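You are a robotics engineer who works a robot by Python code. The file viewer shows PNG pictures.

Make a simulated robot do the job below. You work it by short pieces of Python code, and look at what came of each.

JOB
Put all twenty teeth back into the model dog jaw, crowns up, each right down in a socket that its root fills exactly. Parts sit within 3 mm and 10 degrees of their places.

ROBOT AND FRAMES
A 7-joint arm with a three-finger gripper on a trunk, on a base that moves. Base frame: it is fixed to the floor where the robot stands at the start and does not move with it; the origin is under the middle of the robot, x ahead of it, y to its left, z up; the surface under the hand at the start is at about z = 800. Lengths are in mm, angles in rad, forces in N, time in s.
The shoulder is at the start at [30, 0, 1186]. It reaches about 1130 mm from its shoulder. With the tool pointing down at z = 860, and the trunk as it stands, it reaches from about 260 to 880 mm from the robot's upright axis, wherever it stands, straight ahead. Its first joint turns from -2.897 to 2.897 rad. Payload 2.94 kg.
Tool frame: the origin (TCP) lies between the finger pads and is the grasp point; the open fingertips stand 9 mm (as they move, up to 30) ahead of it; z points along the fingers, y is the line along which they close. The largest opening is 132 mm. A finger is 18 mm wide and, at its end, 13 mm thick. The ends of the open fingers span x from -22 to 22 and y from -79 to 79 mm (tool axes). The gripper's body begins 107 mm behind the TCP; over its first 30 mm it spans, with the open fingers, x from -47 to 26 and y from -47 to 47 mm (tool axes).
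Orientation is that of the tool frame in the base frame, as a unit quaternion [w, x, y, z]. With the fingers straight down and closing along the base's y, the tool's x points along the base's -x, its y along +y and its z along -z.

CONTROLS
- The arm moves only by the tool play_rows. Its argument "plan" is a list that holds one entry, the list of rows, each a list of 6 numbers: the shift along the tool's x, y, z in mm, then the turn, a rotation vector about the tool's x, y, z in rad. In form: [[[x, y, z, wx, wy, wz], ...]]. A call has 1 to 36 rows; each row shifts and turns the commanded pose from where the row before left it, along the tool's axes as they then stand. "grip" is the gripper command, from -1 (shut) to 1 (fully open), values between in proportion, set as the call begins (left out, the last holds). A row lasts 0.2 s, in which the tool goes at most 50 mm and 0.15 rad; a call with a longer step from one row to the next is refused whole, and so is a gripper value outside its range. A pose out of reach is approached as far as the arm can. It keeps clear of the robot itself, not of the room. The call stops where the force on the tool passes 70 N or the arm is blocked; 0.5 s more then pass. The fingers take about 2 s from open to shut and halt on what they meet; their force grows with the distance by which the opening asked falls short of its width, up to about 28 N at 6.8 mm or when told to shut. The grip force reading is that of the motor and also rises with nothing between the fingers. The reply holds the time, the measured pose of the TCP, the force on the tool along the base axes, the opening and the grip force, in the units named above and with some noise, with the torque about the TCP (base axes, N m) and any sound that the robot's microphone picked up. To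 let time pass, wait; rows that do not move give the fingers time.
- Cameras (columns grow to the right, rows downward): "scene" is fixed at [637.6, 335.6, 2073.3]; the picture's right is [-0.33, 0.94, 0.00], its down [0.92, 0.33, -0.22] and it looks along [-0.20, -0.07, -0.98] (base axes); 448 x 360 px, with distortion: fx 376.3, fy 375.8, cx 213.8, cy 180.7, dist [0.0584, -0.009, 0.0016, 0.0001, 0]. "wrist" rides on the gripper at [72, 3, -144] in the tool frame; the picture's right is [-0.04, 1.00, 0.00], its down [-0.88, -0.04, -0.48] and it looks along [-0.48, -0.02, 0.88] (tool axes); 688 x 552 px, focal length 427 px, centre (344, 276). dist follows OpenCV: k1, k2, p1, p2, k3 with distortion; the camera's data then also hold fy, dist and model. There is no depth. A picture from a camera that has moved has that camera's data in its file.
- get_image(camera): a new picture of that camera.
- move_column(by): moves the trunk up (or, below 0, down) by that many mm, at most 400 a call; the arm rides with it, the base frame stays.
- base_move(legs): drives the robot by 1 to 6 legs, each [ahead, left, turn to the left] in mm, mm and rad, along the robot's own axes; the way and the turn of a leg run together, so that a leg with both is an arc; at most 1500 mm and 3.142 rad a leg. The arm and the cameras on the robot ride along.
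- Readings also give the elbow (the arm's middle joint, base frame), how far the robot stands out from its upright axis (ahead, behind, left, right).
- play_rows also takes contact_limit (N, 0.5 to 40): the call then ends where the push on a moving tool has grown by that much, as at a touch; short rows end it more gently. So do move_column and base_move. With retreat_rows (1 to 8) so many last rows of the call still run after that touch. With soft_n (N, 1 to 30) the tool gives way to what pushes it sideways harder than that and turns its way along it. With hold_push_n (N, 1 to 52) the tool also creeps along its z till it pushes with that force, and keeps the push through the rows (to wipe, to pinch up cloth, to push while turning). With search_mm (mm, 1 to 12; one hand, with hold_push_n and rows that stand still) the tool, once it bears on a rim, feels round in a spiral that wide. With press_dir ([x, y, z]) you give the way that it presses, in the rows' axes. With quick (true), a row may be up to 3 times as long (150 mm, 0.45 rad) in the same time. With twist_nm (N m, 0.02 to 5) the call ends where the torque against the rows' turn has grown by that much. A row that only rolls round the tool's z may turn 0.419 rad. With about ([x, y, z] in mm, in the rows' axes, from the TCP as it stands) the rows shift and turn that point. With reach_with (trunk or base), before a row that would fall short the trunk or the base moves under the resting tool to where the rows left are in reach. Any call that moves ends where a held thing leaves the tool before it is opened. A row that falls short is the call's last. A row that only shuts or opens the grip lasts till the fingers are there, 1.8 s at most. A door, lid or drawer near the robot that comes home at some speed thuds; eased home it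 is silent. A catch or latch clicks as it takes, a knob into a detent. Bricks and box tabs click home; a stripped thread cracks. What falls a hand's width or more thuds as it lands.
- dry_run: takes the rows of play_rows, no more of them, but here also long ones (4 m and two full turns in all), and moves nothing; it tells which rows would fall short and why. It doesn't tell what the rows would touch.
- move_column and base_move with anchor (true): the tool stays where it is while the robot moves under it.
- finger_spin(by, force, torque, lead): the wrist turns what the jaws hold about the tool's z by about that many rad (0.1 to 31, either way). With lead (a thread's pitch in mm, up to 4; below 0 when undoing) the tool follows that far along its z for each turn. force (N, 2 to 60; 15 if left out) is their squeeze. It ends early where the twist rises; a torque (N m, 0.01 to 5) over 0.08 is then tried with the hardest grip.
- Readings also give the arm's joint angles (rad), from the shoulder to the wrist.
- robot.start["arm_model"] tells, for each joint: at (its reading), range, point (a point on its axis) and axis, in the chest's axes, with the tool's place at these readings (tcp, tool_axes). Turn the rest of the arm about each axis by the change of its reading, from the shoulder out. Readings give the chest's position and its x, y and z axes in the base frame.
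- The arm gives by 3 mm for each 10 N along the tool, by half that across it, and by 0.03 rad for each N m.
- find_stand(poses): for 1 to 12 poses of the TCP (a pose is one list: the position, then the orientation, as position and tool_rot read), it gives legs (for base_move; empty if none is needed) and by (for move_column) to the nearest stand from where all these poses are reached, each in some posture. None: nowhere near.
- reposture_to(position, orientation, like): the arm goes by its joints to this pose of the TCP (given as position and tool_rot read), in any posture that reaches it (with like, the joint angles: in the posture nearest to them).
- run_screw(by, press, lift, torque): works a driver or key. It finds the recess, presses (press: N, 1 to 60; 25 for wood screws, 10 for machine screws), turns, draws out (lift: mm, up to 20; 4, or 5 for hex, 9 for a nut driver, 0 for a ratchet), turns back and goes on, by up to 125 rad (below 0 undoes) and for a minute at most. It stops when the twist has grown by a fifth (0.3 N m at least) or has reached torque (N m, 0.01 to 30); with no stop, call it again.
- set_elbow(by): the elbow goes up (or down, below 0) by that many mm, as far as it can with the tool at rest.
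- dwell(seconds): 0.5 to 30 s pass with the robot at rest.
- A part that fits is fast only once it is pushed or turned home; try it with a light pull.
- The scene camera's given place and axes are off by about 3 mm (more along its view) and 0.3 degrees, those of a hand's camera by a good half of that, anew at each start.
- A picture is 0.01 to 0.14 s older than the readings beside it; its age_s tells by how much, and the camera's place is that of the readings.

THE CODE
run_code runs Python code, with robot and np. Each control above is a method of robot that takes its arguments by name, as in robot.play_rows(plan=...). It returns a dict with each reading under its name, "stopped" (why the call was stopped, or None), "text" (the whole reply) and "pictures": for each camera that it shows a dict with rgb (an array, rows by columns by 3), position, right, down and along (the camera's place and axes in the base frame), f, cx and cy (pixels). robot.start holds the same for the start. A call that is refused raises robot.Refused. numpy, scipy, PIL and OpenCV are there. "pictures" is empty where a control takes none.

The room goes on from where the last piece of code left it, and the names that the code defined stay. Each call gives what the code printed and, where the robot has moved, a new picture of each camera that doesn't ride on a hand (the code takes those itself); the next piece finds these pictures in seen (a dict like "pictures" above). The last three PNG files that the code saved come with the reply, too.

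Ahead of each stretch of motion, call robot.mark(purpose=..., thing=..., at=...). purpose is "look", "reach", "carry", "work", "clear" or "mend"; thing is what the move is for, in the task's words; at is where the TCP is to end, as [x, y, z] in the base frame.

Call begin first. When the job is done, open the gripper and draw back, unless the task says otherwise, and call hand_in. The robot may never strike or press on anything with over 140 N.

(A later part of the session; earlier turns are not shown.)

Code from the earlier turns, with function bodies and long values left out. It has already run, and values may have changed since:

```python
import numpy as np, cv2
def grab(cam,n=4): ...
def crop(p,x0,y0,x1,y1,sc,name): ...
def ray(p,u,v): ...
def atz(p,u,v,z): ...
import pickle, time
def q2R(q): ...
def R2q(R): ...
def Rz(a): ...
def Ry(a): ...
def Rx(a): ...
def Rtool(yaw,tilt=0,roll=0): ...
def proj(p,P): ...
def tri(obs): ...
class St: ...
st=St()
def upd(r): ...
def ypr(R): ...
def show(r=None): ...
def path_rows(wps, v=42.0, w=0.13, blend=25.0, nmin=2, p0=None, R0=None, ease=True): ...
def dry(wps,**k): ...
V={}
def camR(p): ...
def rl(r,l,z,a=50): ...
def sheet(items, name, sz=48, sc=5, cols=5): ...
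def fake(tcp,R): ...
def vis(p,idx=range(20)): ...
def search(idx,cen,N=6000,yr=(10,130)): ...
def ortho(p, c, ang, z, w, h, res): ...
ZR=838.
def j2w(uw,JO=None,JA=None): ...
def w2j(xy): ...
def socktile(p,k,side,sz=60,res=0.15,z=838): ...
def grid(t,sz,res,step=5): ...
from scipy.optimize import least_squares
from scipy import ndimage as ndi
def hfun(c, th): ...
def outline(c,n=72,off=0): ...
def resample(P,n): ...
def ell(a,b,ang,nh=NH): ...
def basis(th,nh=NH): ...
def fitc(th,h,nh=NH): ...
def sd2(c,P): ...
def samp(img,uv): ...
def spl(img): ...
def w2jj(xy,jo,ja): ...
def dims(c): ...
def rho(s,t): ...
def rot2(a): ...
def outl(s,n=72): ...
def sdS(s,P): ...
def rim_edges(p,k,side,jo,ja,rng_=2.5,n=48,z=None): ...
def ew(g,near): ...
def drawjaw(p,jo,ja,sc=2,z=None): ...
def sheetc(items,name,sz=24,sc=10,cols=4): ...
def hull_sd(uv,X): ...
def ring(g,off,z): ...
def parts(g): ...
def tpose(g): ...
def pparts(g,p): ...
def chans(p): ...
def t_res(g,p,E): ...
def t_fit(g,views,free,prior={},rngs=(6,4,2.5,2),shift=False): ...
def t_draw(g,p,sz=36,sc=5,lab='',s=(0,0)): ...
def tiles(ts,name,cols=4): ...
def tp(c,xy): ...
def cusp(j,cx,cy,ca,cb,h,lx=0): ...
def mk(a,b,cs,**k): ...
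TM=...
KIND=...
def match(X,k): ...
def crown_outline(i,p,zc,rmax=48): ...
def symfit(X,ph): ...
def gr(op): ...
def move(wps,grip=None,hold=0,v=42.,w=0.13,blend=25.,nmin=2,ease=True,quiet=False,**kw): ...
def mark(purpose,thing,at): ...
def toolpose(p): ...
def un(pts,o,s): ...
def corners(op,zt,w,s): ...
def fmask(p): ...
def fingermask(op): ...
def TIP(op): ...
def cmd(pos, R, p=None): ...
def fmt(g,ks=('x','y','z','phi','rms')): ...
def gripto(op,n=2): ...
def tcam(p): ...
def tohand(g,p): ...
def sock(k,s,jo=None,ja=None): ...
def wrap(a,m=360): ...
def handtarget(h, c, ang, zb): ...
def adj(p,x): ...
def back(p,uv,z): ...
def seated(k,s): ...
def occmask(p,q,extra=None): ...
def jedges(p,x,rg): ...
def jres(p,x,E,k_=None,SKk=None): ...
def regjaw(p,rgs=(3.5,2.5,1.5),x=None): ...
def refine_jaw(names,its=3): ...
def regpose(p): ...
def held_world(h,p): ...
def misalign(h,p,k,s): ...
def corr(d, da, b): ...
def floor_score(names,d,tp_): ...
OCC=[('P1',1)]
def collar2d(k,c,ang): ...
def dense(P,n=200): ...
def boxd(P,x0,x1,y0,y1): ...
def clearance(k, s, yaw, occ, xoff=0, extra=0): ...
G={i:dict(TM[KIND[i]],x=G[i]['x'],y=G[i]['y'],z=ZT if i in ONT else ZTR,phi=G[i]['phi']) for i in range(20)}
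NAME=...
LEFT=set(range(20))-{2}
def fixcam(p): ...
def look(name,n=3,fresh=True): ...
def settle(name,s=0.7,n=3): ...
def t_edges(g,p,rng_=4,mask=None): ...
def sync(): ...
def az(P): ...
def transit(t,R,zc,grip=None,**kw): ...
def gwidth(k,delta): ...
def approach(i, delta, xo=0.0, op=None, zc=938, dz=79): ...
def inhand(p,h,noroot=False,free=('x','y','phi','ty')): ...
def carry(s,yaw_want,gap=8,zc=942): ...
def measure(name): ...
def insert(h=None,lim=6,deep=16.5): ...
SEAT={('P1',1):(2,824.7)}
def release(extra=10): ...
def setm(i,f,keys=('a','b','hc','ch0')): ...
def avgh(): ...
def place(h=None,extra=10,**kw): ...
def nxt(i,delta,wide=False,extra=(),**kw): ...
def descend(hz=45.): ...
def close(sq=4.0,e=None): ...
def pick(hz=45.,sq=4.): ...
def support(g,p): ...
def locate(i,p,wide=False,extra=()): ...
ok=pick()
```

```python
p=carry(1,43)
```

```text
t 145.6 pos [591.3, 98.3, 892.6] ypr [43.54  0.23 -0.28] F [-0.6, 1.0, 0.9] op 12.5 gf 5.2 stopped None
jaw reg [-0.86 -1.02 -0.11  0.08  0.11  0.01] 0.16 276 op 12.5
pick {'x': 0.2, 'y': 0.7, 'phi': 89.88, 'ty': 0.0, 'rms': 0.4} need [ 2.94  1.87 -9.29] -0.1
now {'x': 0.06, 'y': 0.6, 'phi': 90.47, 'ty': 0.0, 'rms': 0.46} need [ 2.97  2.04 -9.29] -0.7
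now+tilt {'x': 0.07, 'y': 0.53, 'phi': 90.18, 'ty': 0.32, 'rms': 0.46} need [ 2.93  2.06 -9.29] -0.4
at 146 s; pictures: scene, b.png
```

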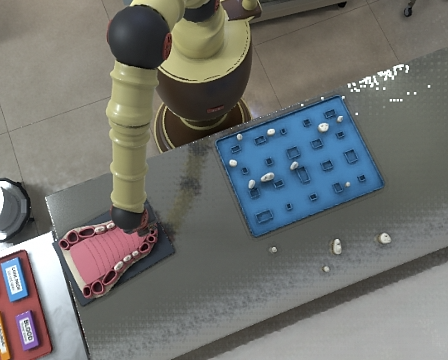

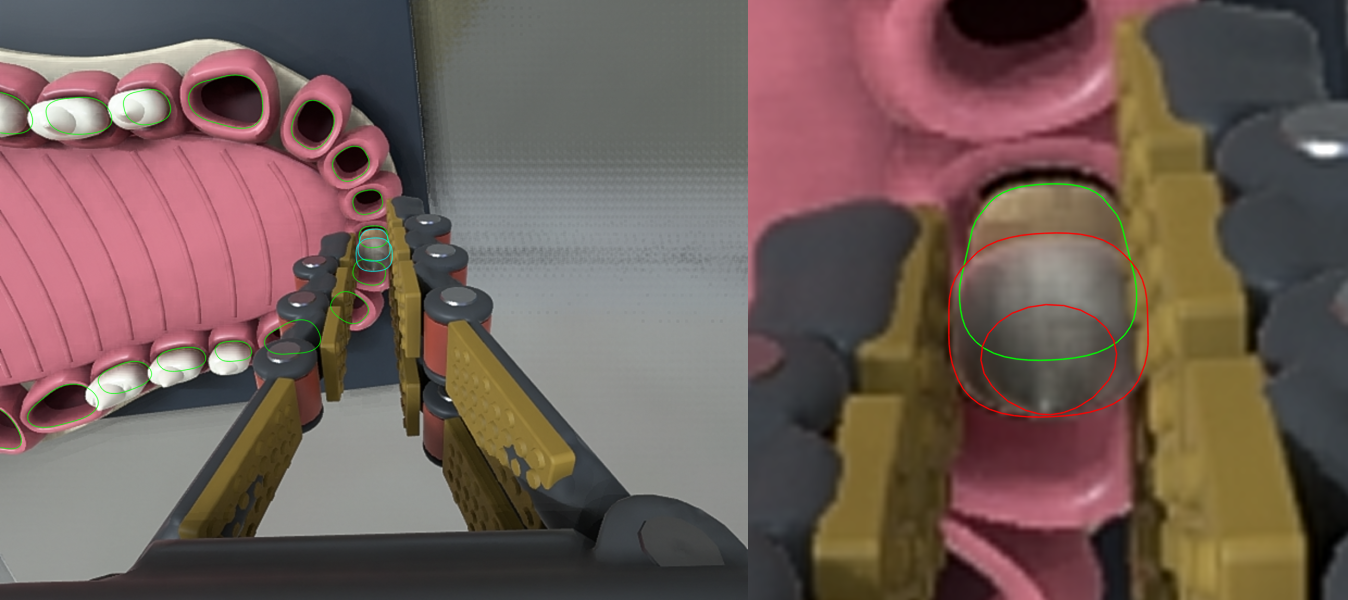

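```python
def near(gap=2.5):
    st.h=avgh(); d,da,b=misalign(st.h,st.v,KIND[st.i],st.s); t,R=corr(d,da,b)
    move([(t+[0,0,gap],R)],v=5,ease=False,quiet=True); return measure(f'n{st.i}')
def insert(h=None,lim=6,deep=17.):
    i=st.i; k=KIND[i]; h=h or st.h1; st.h=h; d,da,b=misalign(h,st.v,k,st.s); t,R=corr(d,da,b)
    wps=([(t+[0,0,2.5 if d[2]<-4.5 else 1.],R)] if d[2]<-1.5 else [])+[(t-[0,0,deep],R)]
    r=robot.play_rows(plan=[path_rows(wps,v=4 if d[2]<-4.5 else 2.5,blend=1,ease=False)],contact_limit=lim); upd(r)
    st.p=np.r_[t[:2],st.mp[2]] if r['stopped'] else wps[-1][0]; st.R=R
    print('insert:',(r['stopped'] or 'no stop')[:40],'F',r['wrist_force'],[ (k_,v) for k_,v in r.items() if 'sound' in k_ or 'reach' in k_ or 'heard' in k_])
    time.sleep(.3); p=look(f'i{i}'); p['held']=h; regjaw(p); h2,q=inhand(p,dict(h),noroot=True,free=('x','y','phi')); d,da,b=misalign(h2,p,k,st.s)
    print('in:',fmt(h2),'off',d.round(2),round(da,1),'op',p['op']); st.tile=t_draw(h2,q,sz=50,sc=6,lab='in'); return d[2]
def sync():
    st.p=st.p+.35*(st.mp-st.p)*[1,1,.6]; st.R=Rtool(ypr(st.R)[0]+.5*wrap(ypr(st.mR)[0]-ypr(st.R)[0]))
AIM=np.array([.9,1.0])
def carry(s,yaw_want,gap=7,zc=942):
    i=st.i; k=KIND[i]; st.s=s; h=st.h; c,ang=sock(k,s)
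    if k not in('C','P4','M1') and abs(wrap(ang-h['phi']-yaw_want))>90: ang+=180
    t,R=handtarget(h,c+AIM,ang,ZR+gap); assert abs(wrap(ypr(R)[0]-yaw_want))<45,ypr(R)
    mark('carry',NAME[k]+' tooth',t-[0,0,gap+13.4])
    transit(t,R,zc); LEFT.discard(i); return measure(f's{i}')
p=near()
```

```text
jaw reg [-1.22 -1.42  0.32  0.01  0.02  0.03] 0.18 285 op 12.5
pick {'x': 0.06, 'y': 0.6, 'phi': 90.18, 'ty': 0.0, 'rms': 0.46} need [-0.43 -0.12 -1.87] 0.1
now {'x': 0.15, 'y': 0.61, 'phi': 89.94, 'ty': 0.0, 'rms': 0.43} need [-0.49 -0.19 -1.87] 0.3
now+tilt {'x': 0.16, 'y': 0.51, 'phi': 90.28, 'ty': 0.35, 'rms': 0.42} need [-0.54 -0.15 -1.87] -0.0
at 148 s; pictures: scene, b.png
```

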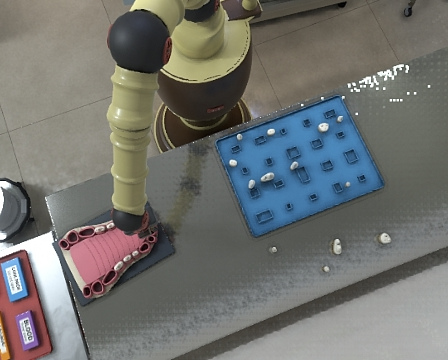

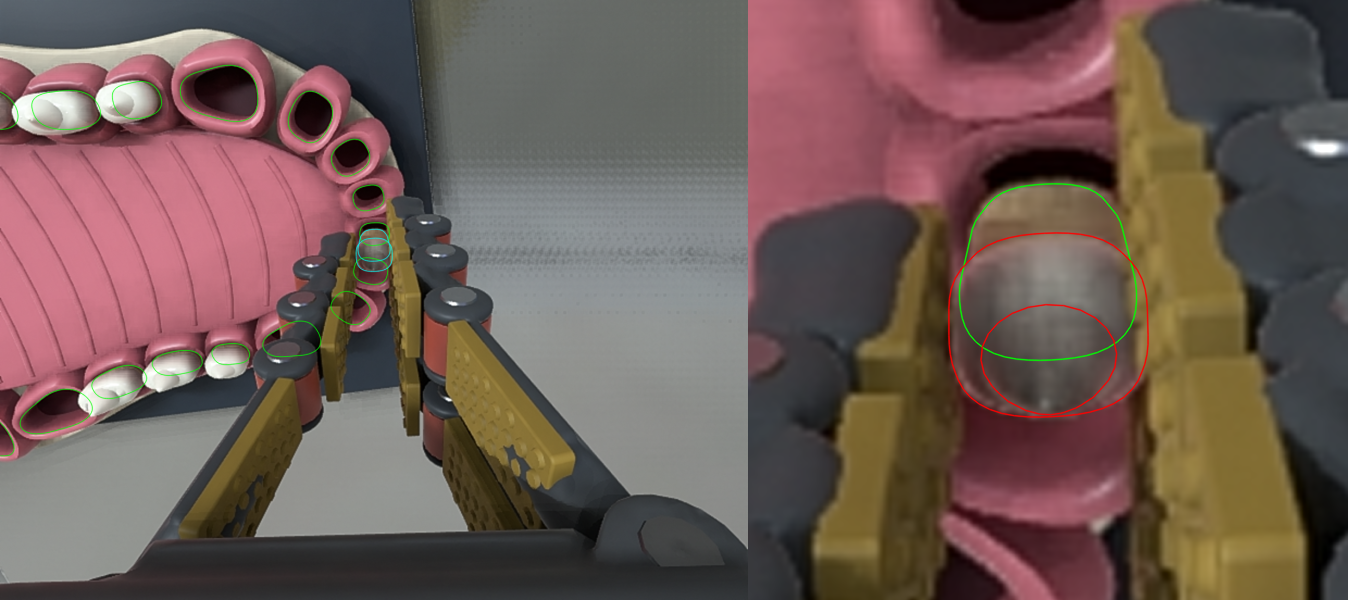

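```python
def prefit(i,names,wide=(-40,-20,0,20,40)):
    vs=[V[n] for n in names]
    cand=[t_fit(dict(G[i],phi=G[i]['phi']+d),vs,['x','y','phi'],rngs=(8,5,3,2),shift=2.) for d in wide]
    def sup(h): return np.mean([support(h,dict(p,cx=p['cx']+s[0],cy=p['cy']+s[1])) for p,s in zip(vs,h['sh'])])
    g=max(cand,key=sup); print('prefit',i,fmt(g),round(sup(g),2)); G[i]=g
prefit(9,['h8','g8','C'])
if place(lim=4,deep=16.5): nxt(9,90,wide=(-15,0,15))
```

```text
prefit 9 {'x': 239.17, 'y': 671.49, 'z': 807.0, 'phi': 24.4, 'rms': 0.29} 0.69
insert: stopped in row 8: the force on the tool  F [-1.5, -1.2, -0.2] []
in: {'x': 0.26, 'y': 0.66, 'z': -45.04, 'phi': 92.89, 'rms': 0.35} off [-0.16 -0.14 12.16] -2.6 op 12.5
at 150 s; pictures: scene, c.png
```

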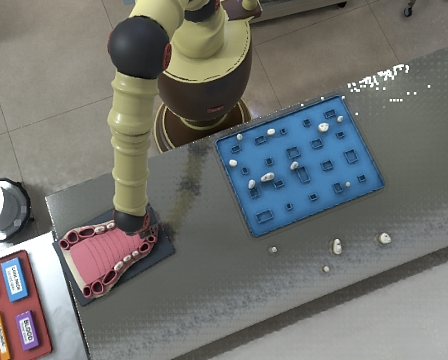

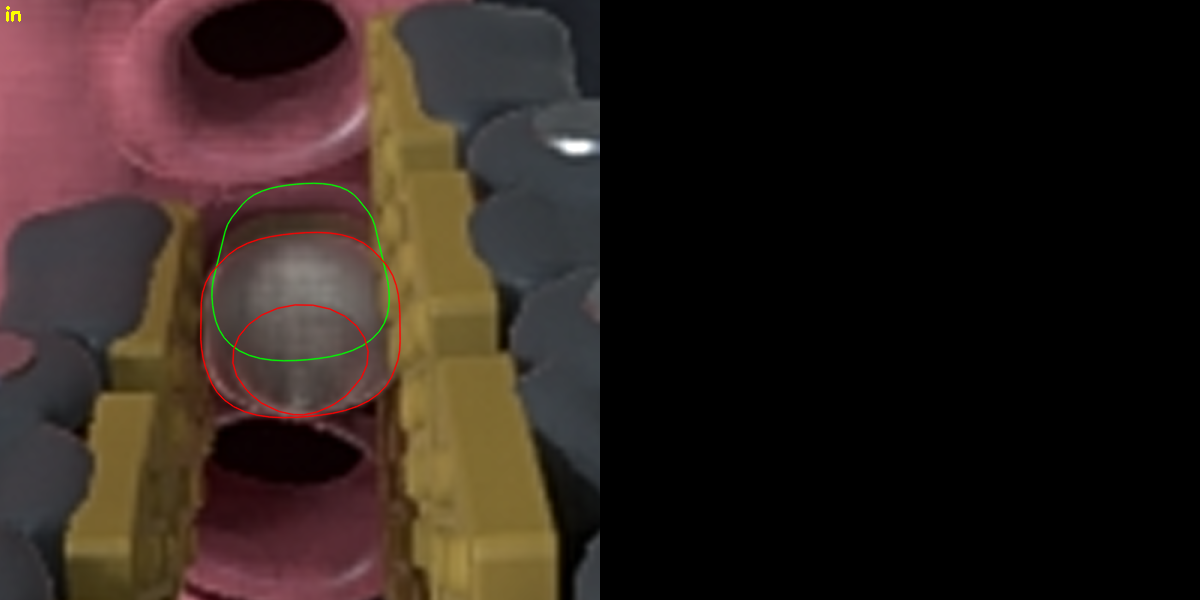

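```python
def press(dz=3.):
    i=st.i; r=move([(st.p-[0,0,dz],st.R)],v=1.5,ease=False,hold=2); print(r.get('mean force'))
    time.sleep(.3); p=look(f'p{i}'); p['held']=st.h; regjaw(p); h2,q=inhand(p,dict(st.h),noroot=True,free=('x','y','phi')); d,da,b=misalign(h2,p,KIND[i],st.s)
    print('pressed:',fmt(h2),'off',d.round(2),round(da,1)); st.tile=t_draw(h2,q,sz=50,sc=6,lab='pressed'); return d[2]
dep=press(); ts=[st.tile]
if dep>12.3: ts.append(release())
tiles(ts,'c.png',2)
```

```text
t 150.8 pos [595.7, 99.6, 869.5] ypr [43.07  0.3  -0.13] F [-2.7, 0.1, 6.9] op 12.5 gf 5.1 stopped None
[-2.72, 0.04, 6.61]
pressed: {'x': 0.25, 'y': 0.71, 'z': -45.04, 'phi': 92.59, 'rms': 0.34} off [-0.31  0.01 12.3 ] -2.3
t 152.7 pos [595.3, 99.6, 869.9] ypr [43.07  0.45 -0.19] F [0.2, 0.5, -0.3] op 22.2 gf 0.1 stopped None
released: offset in hand axes [-0.11  0.02] angle -2.8 rms 0.42
at 153 s; pictures: scene, c.png
```

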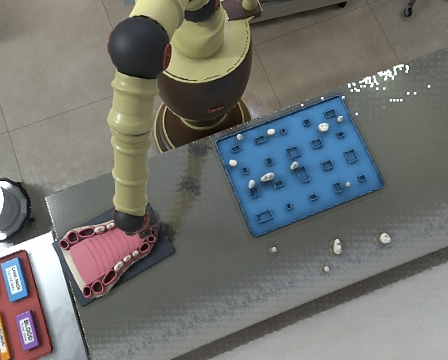

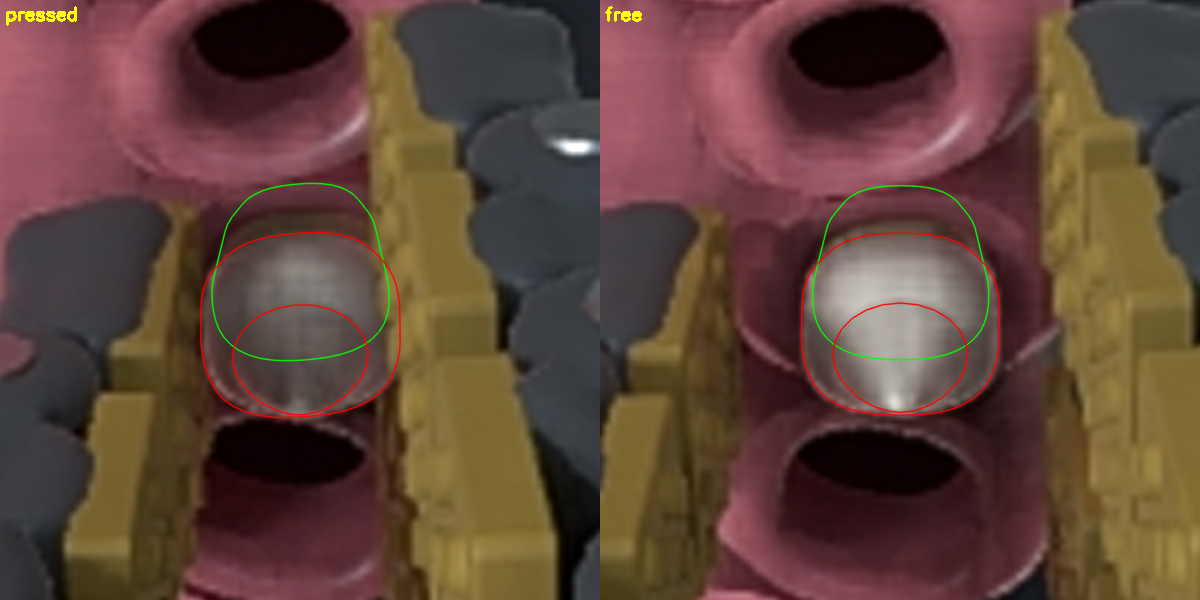

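```python
nxt(9,90,wide=(-15,0,15))
```

```text
t 157.8 pos [236.5, 669.7, 884.9] ypr [114.08   0.12   0.19] F [-1.2, 0.6, 0.3] op 34.8 gf 0.0 stopped None
locate 9 I1 {'x': 238.45, 'y': 671.66, 'z': 807.0, 'phi': 20.56, 'rms': 0.2} support 0.96 free: {'x': 238.46, 'y': 671.63, 'phi': 20.51, 'a': 7.39, 'b': 5.82, 'hc': 11.08, 'ch0': 8.3, 'rms': 0.19}
at 159 s; pictures: scene, a.png
```

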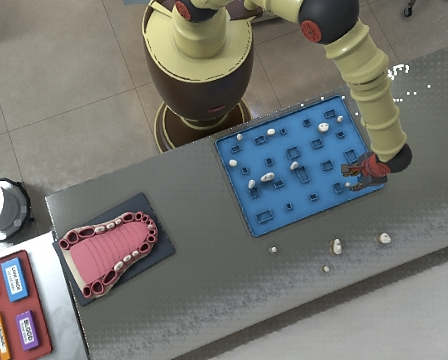

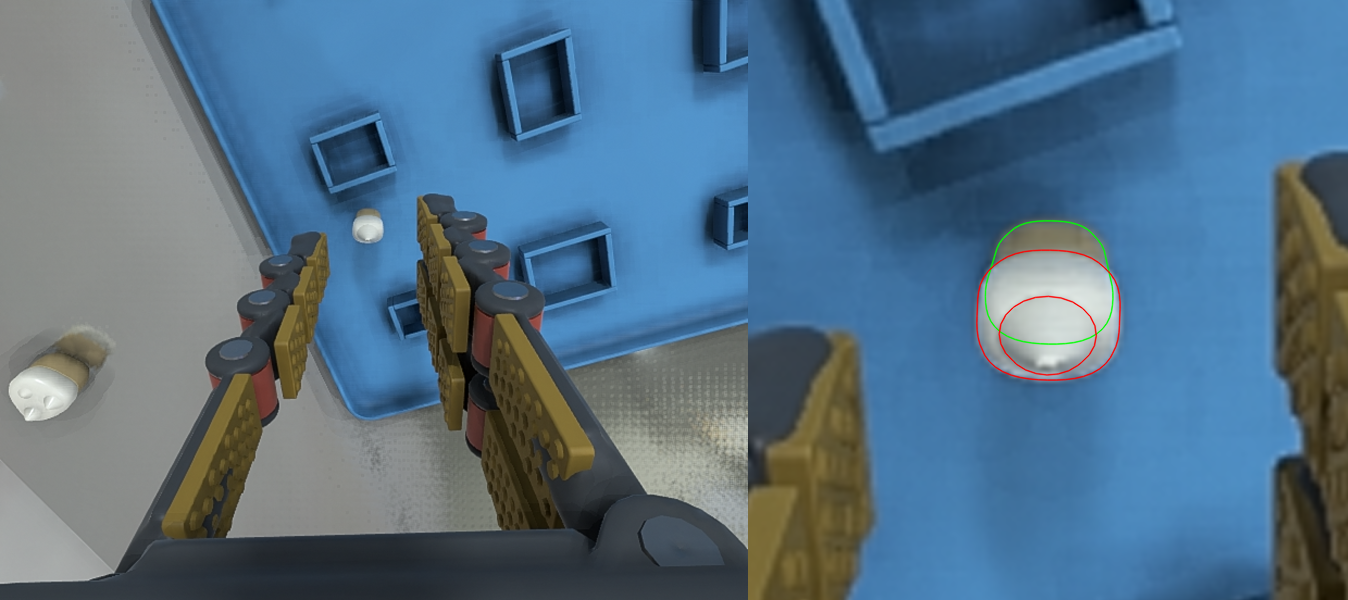

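```python
c,a=sock('I1',-1)
for d in(0,3,5,8): print(d,clearance('I1',-1,a+(90 if wrap(a+90-56)**2<900 else -90)+d,[('I1',1)],extra=4))
def gwidth(k,delta):
    P=dense(ring(TM[k],0,0)[:,:2]-[st.xo,0])@rot2(delta)
    return float(P[(np.abs(P[:,0])>=4)&(np.abs(P[:,0])<=22),1].max()-P[np.abs(P[:,0])<=9,1].min())
st.delta=95; print(gwidth('I1',95))
if pick(hz=45.5,sq=3.5): carry(-1,61)
```

```text
0 (12.8, {('I1', 1): (0.3, 2.0)})
3 (12.9, {('I1', 1): (1.2, 1.4)})
5 (12.9, {('I1', 1): (1.8, 1.1)})
8 (13.0, {('I1', 1): (2.6, 0.6)})
12.938379707203133
at grasp: tcp [239.5 672.6 852.7] tooth in hand {'x': -0.47, 'y': 0.44, 'z': -45.7, 'phi': -95.43, 'rms': 0.28} offset [-0.47  0.44] yaw err -0.4
t 161.7 pos [239.7, 672.5, 852.7] ypr [115.83   0.34   0.33] F [-0.2, -0.2, 0.0] op 12.5 gf 8.9 stopped None
held {'x': 0.09, 'y': 0.7, 'z': -45.7, 'phi': -92.16, 'ty': 0.0, 'rms': 0.33}
t 166.9 pos [582.4, 87.3, 890.2] ypr [58.05  0.2   0.11] F [0.7, -0.1, -0.3] op 12.5 gf 8.0 stopped None
jaw reg [-0.13 -0.85  1.   -0.05 -0.11  0.04] 0.14 192 op 12.5
pick {'x': 0.09, 'y': 0.7, 'phi': -92.16, 'ty': 0.0, 'rms': 0.33} need [ 0.89  1.09 -7.79] -0.1
now {'x': -0.03, 'y': 0.72, 'phi': -92.75, 'ty': 0.0, 'rms': 0.46} need [ 0.97  1.17 -7.79] 0.5
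now+tilt {'x': -0.03, 'y': 0.33, 'phi': -92.55, 'ty': -1.43, 'rms': 0.42} need [ 0.75  1.31 -7.79] 0.3
at 168 s; pictures: scene, a.png, b.png
```

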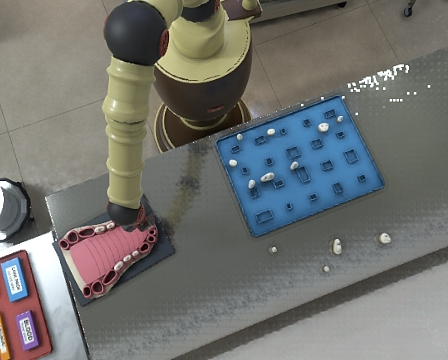

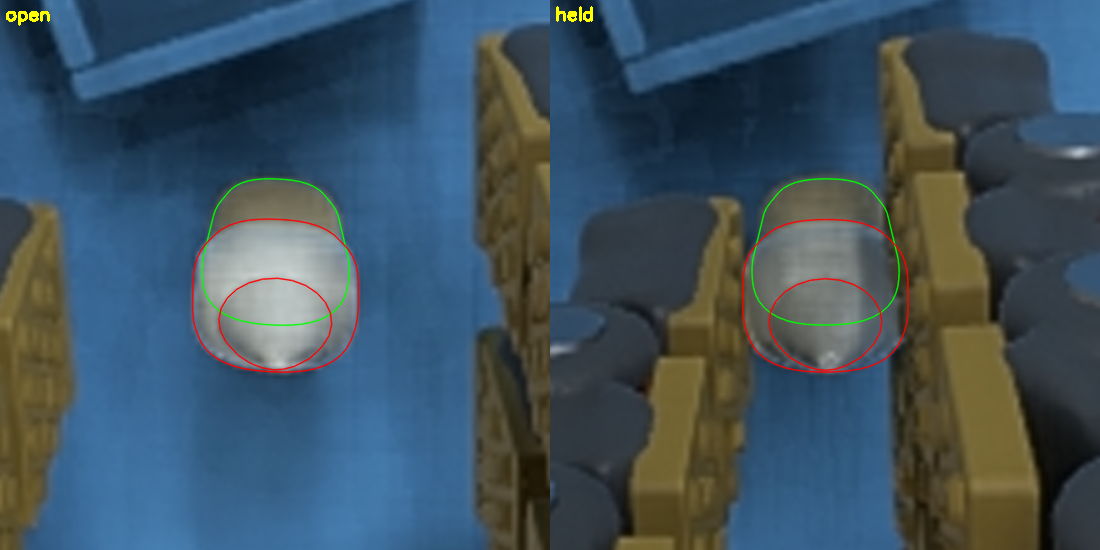

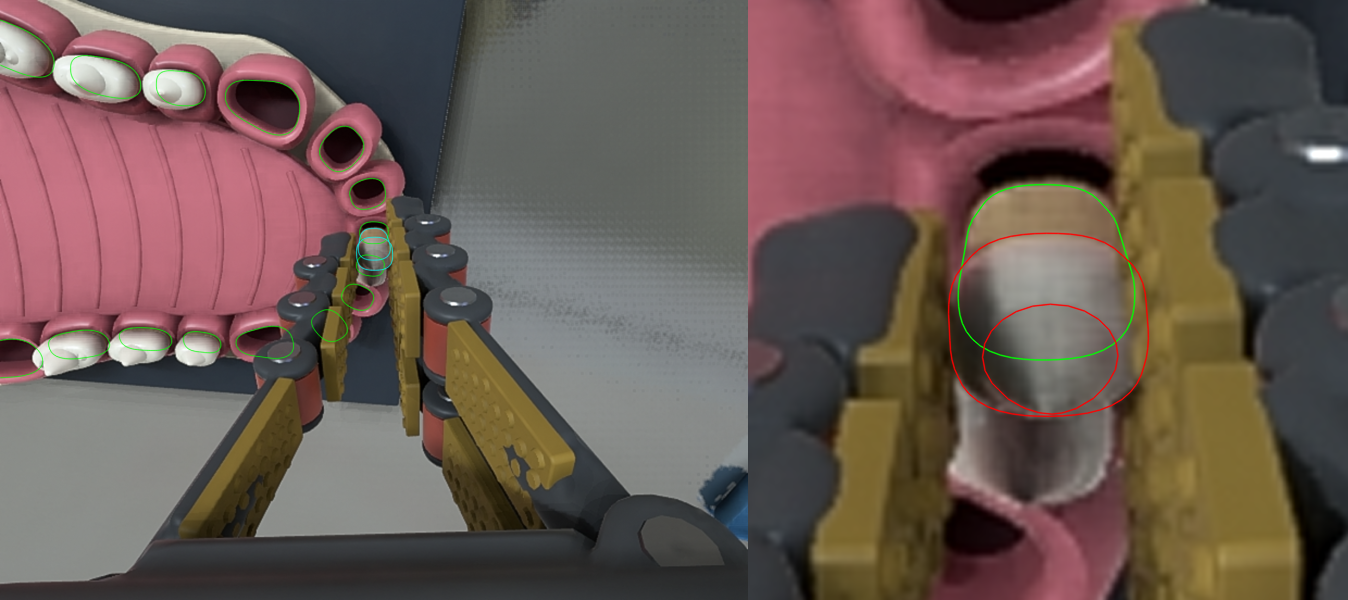

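```python
def place(h=None,extra=10,ok_depth=12.0,**kw):
    dep=insert(h or avgh(),**kw); ts=[st.tile]; ok=dep>ok_depth
    if ok: ts.append(release(extra))
    tiles(ts,'c.png',2); return ok
prefit(14,['h15','B'],wide=(-15,0,15))
if place(lim=5,deep=16.5): nxt(14,90,wide=(-15,0,15))
```

```text
prefit 14 {'x': 525.56, 'y': 503.35, 'z': 801.6, 'phi': 38.04, 'rms': 0.41} 0.92
insert: stopped in row 7: the force on the tool  F [-1.2, -2.0, -0.1] []
in: {'x': 0.08, 'y': 0.69, 'z': -45.7, 'phi': -90.05, 'rms': 0.32} off [-0.02 -0.19 12.53] -2.1 op 11.8
t 170.8 pos [585.8, 88.1, 871.6] ypr [58.05  0.3   0.17] F [-1.1, 0.3, -0.2] op 21.4 gf 0.0 stopped None
released: offset in hand axes [-0.23 -0.03] angle -4.3 rms 0.47
t 174.7 pos [525.0, 503.6, 879.6] ypr [128.15   0.2    0.16] F [-0.3, 0.9, 1.2] op 36.9 gf 0.0 stopped None
locate 14 I2 {'x': 528.27, 'y': 505.43, 'z': 801.6, 'phi': 36.74, 'rms': 0.32} support 0.9 free: {'x': 528.3, 'y': 505.39, 'phi': 36.53, 'a': 8.77, 'b': 7.03, 'hc': 11.23, 'ch0': 11.3, 'rms': 0.19}
at 175 s; pictures: scene, c.png, a.png
```

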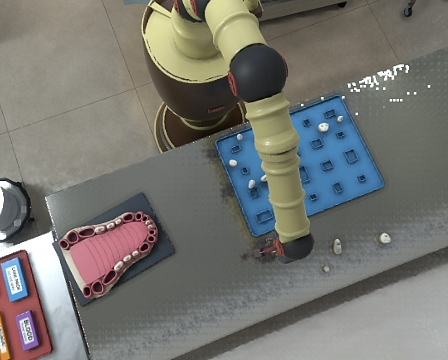

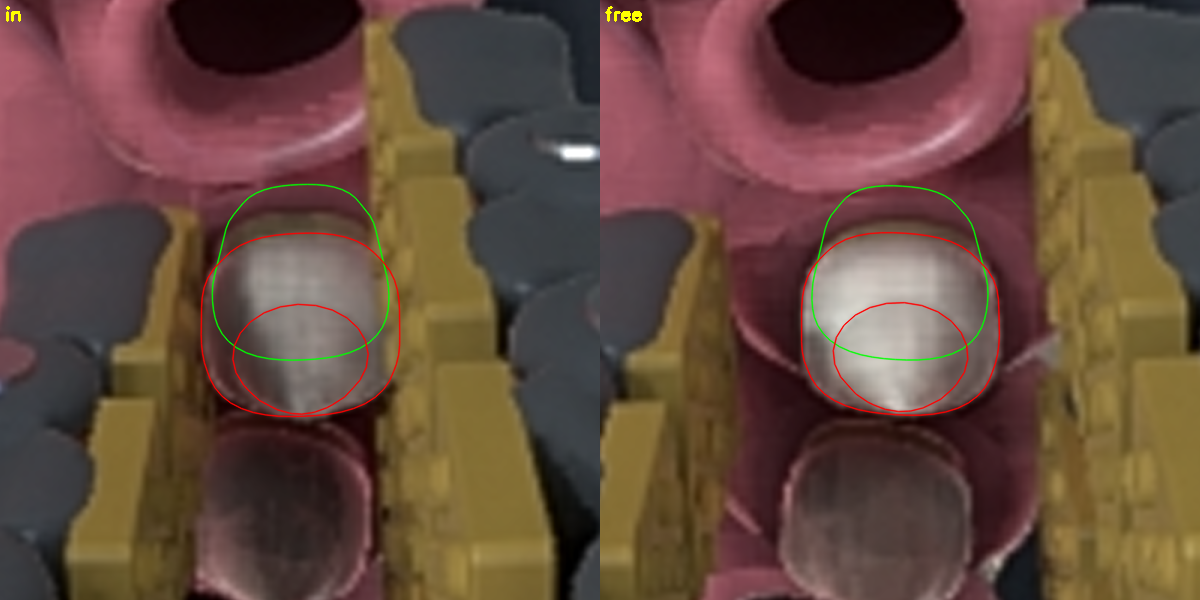

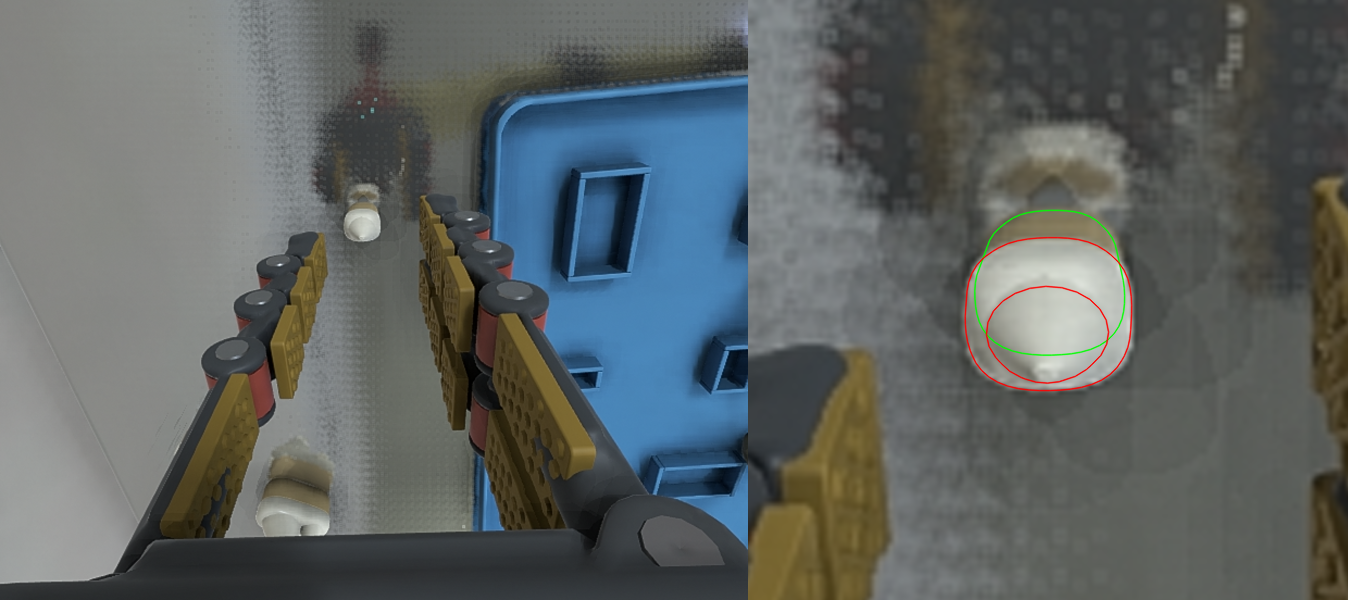

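```python
TM['I2'].update(a=8.7,b=7.05,hc=11.1); G[14].update(a=8.7,b=7.05,hc=11.1); G[18].update(a=8.7,b=7.05,hc=11.1)
if pick(hz=45.,sq=3.8): carry(-1,74)
```

```text
at grasp: tcp [526.7 503.3 845.2] tooth in hand {'x': 1.29, 'y': -0.17, 'z': -44.39, 'phi': -89.63, 'rms': 0.35} offset [ 1.29 -0.17] yaw err 0.4
t 178.5 pos [526.8, 504.8, 847.0] ypr [126.87  -0.26   0.26] F [0.8, -0.6, 0.3] op 16.5 gf 13.3 stopped None
held {'x': -0.46, 'y': 0.04, 'z': -44.39, 'phi': -89.64, 'ty': 0.0, 'rms': 0.41}
t 182.6 pos [574.7, 73.3, 888.3] ypr [73.42  0.39 -0.14] F [0.2, 1.0, 0.0] op 16.5 gf 13.3 stopped None
jaw reg [-1.06 -1.04  0.09 -0.01 -0.05  0.1 ] 0.14 132 op 16.5
pick {'x': -0.46, 'y': 0.04, 'phi': -89.64, 'ty': 0.0, 'rms': 0.41} need [ 1.48  0.4  -5.75] -0.1
now {'x': -0.56, 'y': 0.07, 'phi': -90.07, 'ty': 0.0, 'rms': 0.5} need [ 1.54  0.49 -5.75] 0.3
now+tilt {'x': -0.57, 'y': -0.31, 'phi': -90.46, 'ty': -1.4, 'rms': 0.5} need [ 1.3   0.57 -5.75] 0.7
at 183 s; pictures: scene, a.png, b.png
```

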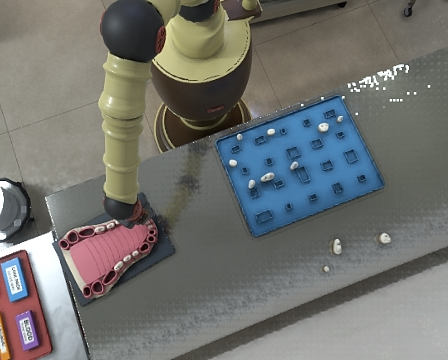

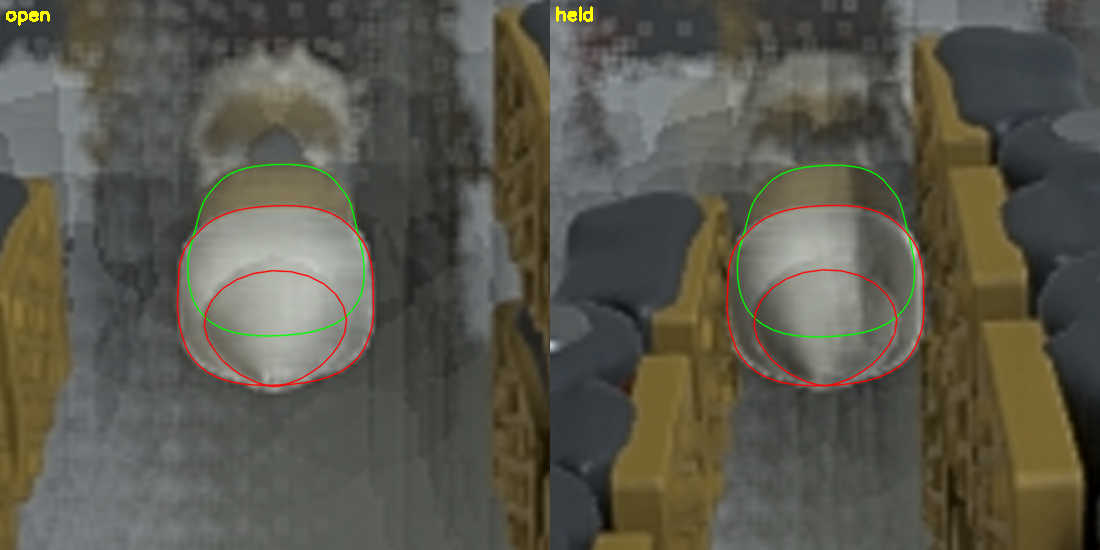

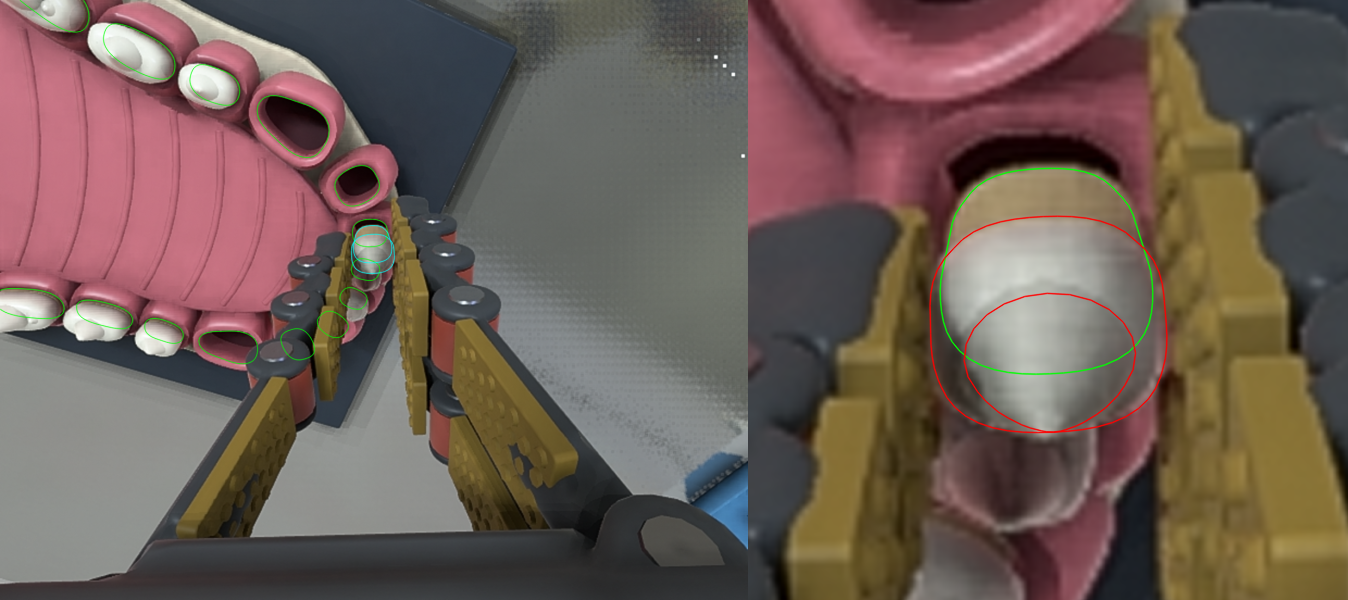

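```python
SG={}
def seated(k,s):
    if (k,s) in SG: return SG[k,s]
    if (k,s) in SEAT and isinstance(SEAT[k,s][1],dict): return dict(SEAT[k,s][1])
    c,a=sock(k,s); return dict(TM[k],x=c[0],y=c[1],z=824.6,phi=a)
def fillhull(m,P,val=1):
    if np.abs(P).max()<3000: cv2.fillConvexPoly(m,cv2.convexHull(np.round(P).astype(np.int32)),val)
def tview(p,x,key):
    if 'Cc' not in p: p['Cc']=[spl(ndi.gaussian_filter(p['rgb'][...,c],.5)) for c in range(3)]
    chans(p); q=adj(p,x); m=p['FM'].copy()
    if 'held' in p:
        for P in pparts(p['held'],tcam(p)): fillhull(m,P)
    g0=seated(*key)
    for o in p['occ']:
        g=seated(*o)
        if o!=key and np.hypot(g['x']-g0['x'],g['y']-g0['y'])<(130 if o[0]=='C' else 60):
            for P in pparts(g,q)[1:]: fillhull(m,P)
    q['FM']=cv2.dilate(m,np.ones((5,5),np.uint8)); q['col']=True; q['noroot']=True; return q
def inview(g,q):
    d=np.array([g['x'],g['y'],g['z']+20])-q['position']
    if d@q['along']<60 or np.linalg.norm(d)>330: return False
    u=proj(q,[g['x'],g['y'],g['z']+20])[0]; return 5<u[0]<683 and 5<u[1]<480
def tedges_all(p,x,rg):
    out=[]
    for key in p.get('occ',[]):
        if key not in SG: continue
        g=SG[key]
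        if not inview(g,adj(p,x)): continue
        q=tview(p,x,key); E=t_edges(g,q,rg)
        if (E[0][1]>.3).sum()>8:
            R,t=tpose(g); dist=np.linalg.norm(t+[0,0,20]-q['position']); out.append(([P@R.T+t for P in parts(g)[1:]],E[0][0],E[0][1]*min(dist/427,.5)*min(1,220/dist)*.8))
    return out
def regjaw(p,rgs=(3.5,2.5,1.5),x=None):
    x=p.get('jx',np.array([-.8,-.9,.2,0,0,0])) if x is None else x
    for rg in rgs:
        E=jedges(p,x,rg); T_=tedges_all(p,x,rg*1.7)
        def f(x):
            q=adj(p,x); return np.concatenate([jres(p,x,E)]+[np.min([hull_sd(proj(q,P),X) for P in Ps],0)*w for Ps,X,w in T_]+[(x[:3]-[-.6,-.8,.2])/2*.5,x[3:]/[.2,.2,.4]*.5])
        o=least_squares(f,x,loss='soft_l1',f_scale=.25,max_nfev=12,diff_step=None); x=o.x
    p['jx']=x; p['jE']=E; p['jrms']=float(np.std(o.fun)); p['jn']=len(o.fun); return x
def map_seated(keys=None,tilt=False,nmax=10):
    for key in (keys or OCC):
        g=seated(*key); vs=[]
        for n,p in V.items():
            if 'jx' in p and key in p.get('occ',[]) and n[0] in 'srF' and inview(g,adj(p,p['jx'])):
                q=tview(p,p['jx'],key); nn=(t_edges(g,q,3)[0][1]>.3).sum()
                if nn>15: vs.append((nn,q))
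        vs=[q for _,q in vs[-nmax:]]
        if not vs: print(key,'no views'); continue
        fr=['x','y','z','phi','ch0']+(['tx','ty'] if tilt else []); g=dict(g); g.setdefault('tx',0.); g.setdefault('ty',0.)
        g=t_fit(g,vs,fr,dict(z=1.5,ch0=1.5,tx=2.,ty=2.),rngs=(3,2)); SG[key]=g; c,a=sock(*key)
        print(key,len(vs),'dxy',(np.array([g['x'],g['y']])-c).round(2),'z',round(g['z'],2),'ang',round(wrap(g['phi']-a,360 if key[0] in('C','P4','M1') else 180),1),'ch',round(g['ch0'],1),'tilt',round(g['tx'],1),round(g['ty'],1),'rms',round(g['rms'],2))
t0=time.time(); map_seated(); print(time.time()-t0)
p=V['s14']; print(p['jx']); print(regjaw(p),p['jn'],p['jrms'],time.time()-t0); print(misalign(avgh(),p,'I2',-1))
```

```text
('P1', 1) 10 dxy [-0.3   0.04] z 824.94 ang -0.4 ch 6.8 tilt 0.0 0.0 rms 0.36
('P1', -1) 10 dxy [ 0.21 -0.22] z 824.99 ang 0.5 ch 6.7 tilt 0.0 0.0 rms 0.42
('P2', -1) 10 dxy [0.06 0.39] z 825.01 ang 0.3 ch 9.9 tilt 0.0 0.0 rms 0.46
('P2', 1) 10 dxy [-0.26 -0.11] z 824.92 ang 1.2 ch 10.1 tilt 0.0 0.0 rms 0.35
('P3', 1) 8 dxy [-0.06 -0.49] z 825.03 ang 0.3 ch 13.5 tilt 0.0 0.0 rms 0.47
('P3', -1) 1 dxy [ 0.03 -0.44] z 825.52 ang 0.4 ch 11.0 tilt 0.0 0.0 rms 0.35
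('I1', 1) 4 dxy [ 0.02 -0.03] z 824.43 ang 1.2 ch 8.8 tilt 0.0 0.0 rms 0.48
('I1', -1) 2 dxy [-0.32 -0.51] z 825.27 ang -5.5 ch 8.9 tilt 0.0 0.0 rms 0.47
12.204169511795044
[-1.058 -1.043  0.088 -0.013 -0.053  0.099]
[-0.99  -0.996  0.343 -0.153  0.002  0.048] 684 0.1754030292184052 13.296963453292847
(array([ 1.51 ,  0.519, -6.029]), np.float64(0.17657534944179076), array([573.45 ,  70.863, 844.029]))
at 183 s; pictures: none, as the robot has not moved
```

```python
prefit(18,['h8','g8','B'],wide=(-20,0,20))
if place(lim=6,deep=16.8): nxt(18,90,wide=(-15,0,15))
```

```text
prefit 18 {'x': 530.9, 'y': 681.48, 'z': 801.6, 'phi': 34.27, 'rms': 0.19} 0.32
insert: stopped in row 6: the force on the tool  F [-0.5, -2.1, -0.2] []
in: {'x': -0.46, 'y': 0.03, 'z': -44.39, 'phi': -90.77, 'rms': 0.37} off [-0.2  -0.66 14.5 ] 1.1 op 16.5
t 186.8 pos [575.6, 72.9, 867.6] ypr [73.74  0.07 -0.09] F [0.6, -0.9, -0.2] op 26.3 gf 0.1 stopped None
released: offset in hand axes [ 0.22 -0.01] angle -1.4 rms 0.38
t 191.8 pos [529.3, 681.1, 880.8] ypr [124.05   0.11   0.2 ] F [-0.7, 0.4, -0.2] op 36.7 gf 0.1 stopped None
locate 18 I2 {'x': 529.23, 'y': 680.36, 'z': 801.6, 'phi': 36.07, 'rms': 0.2} support 0.95 free: {'x': 529.26, 'y': 680.31, 'phi': 35.96, 'a': 8.68, 'b': 7.0, 'hc': 11.39, 'ch0': 11.3, 'rms': 0.19}
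at 192 s; pictures: scene, c.png, a.png
```

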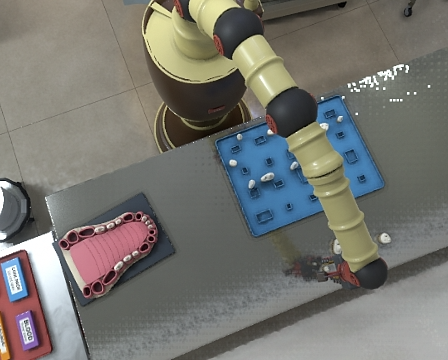

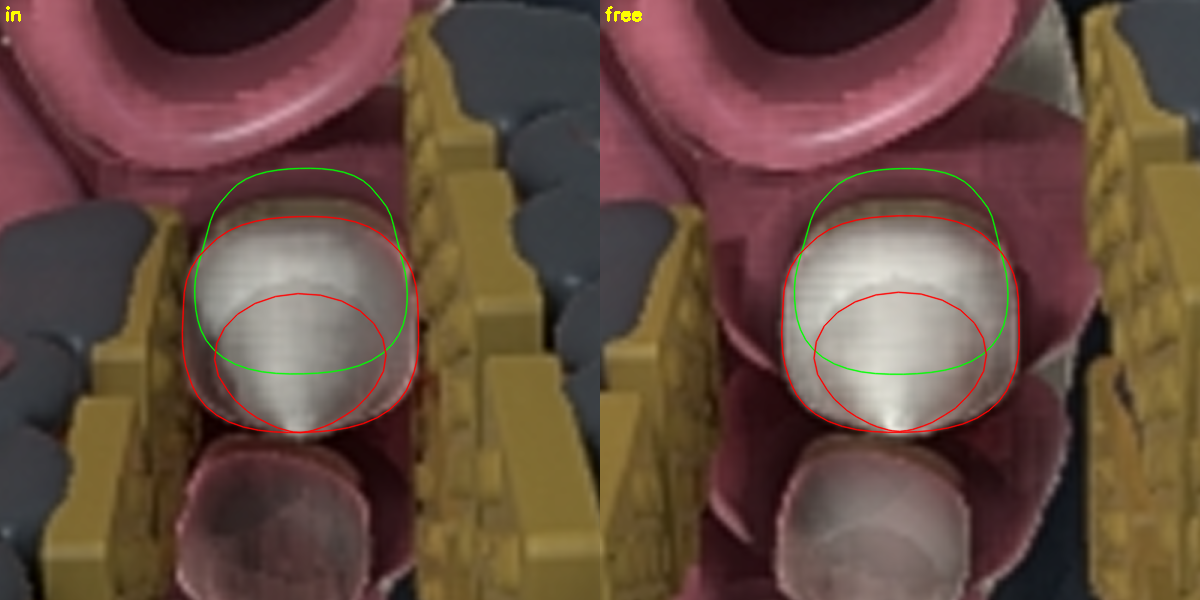

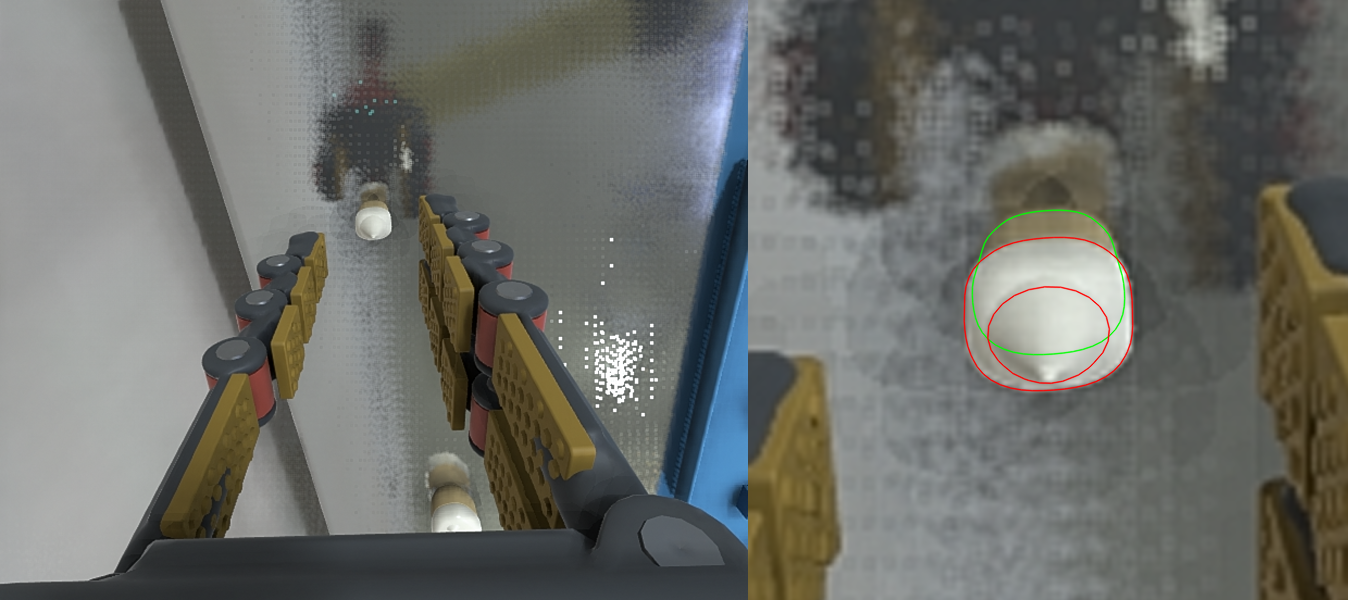

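```python
if pick(hz=45.,sq=3.8): carry(1,26)
```

```text
at grasp: tcp [530.1 680.9 847.7] tooth in hand {'x': 1.15, 'y': 0.14, 'z': -45.6, 'phi': -89.29, 'rms': 0.29} offset [1.15 0.14] yaw err 0.7
t 195.5 pos [529.4, 680.8, 847.9] ypr [126.25  -0.25   0.26] F [-0.8, 0.2, -0.3] op 15.7 gf 13.3 stopped None
held {'x': 0.61, 'y': 0.29, 'z': -45.6, 'phi': -91.16, 'ty': 0.0, 'rms': 0.49}
t 200.2 pos [608.5, 111.9, 891.0] ypr [26.6   0.22  0.05] F [-0.8, -0.3, 0.3] op 15.7 gf 12.7 stopped None
jaw reg [-1.29 -1.01 -0.16  0.03 -0.03  0.05] 0.19 564 op 15.7
pick {'x': 0.61, 'y': 0.29, 'phi': -91.16, 'ty': 0.0, 'rms': 0.49} need [ 0.59 -1.76 -7.3 ] -0.1
now {'x': 0.51, 'y': 0.16, 'phi': -88.82, 'ty': 0.0, 'rms': 0.43} need [ 0.62 -1.59 -7.3 ] -2.4
now+tilt {'x': 0.52, 'y': 0.04, 'phi': -88.84, 'ty': -0.51, 'rms': 0.44} need [ 0.58 -1.53 -7.3 ] -2.4
at 201 s; pictures: scene, a.png, b.png
```

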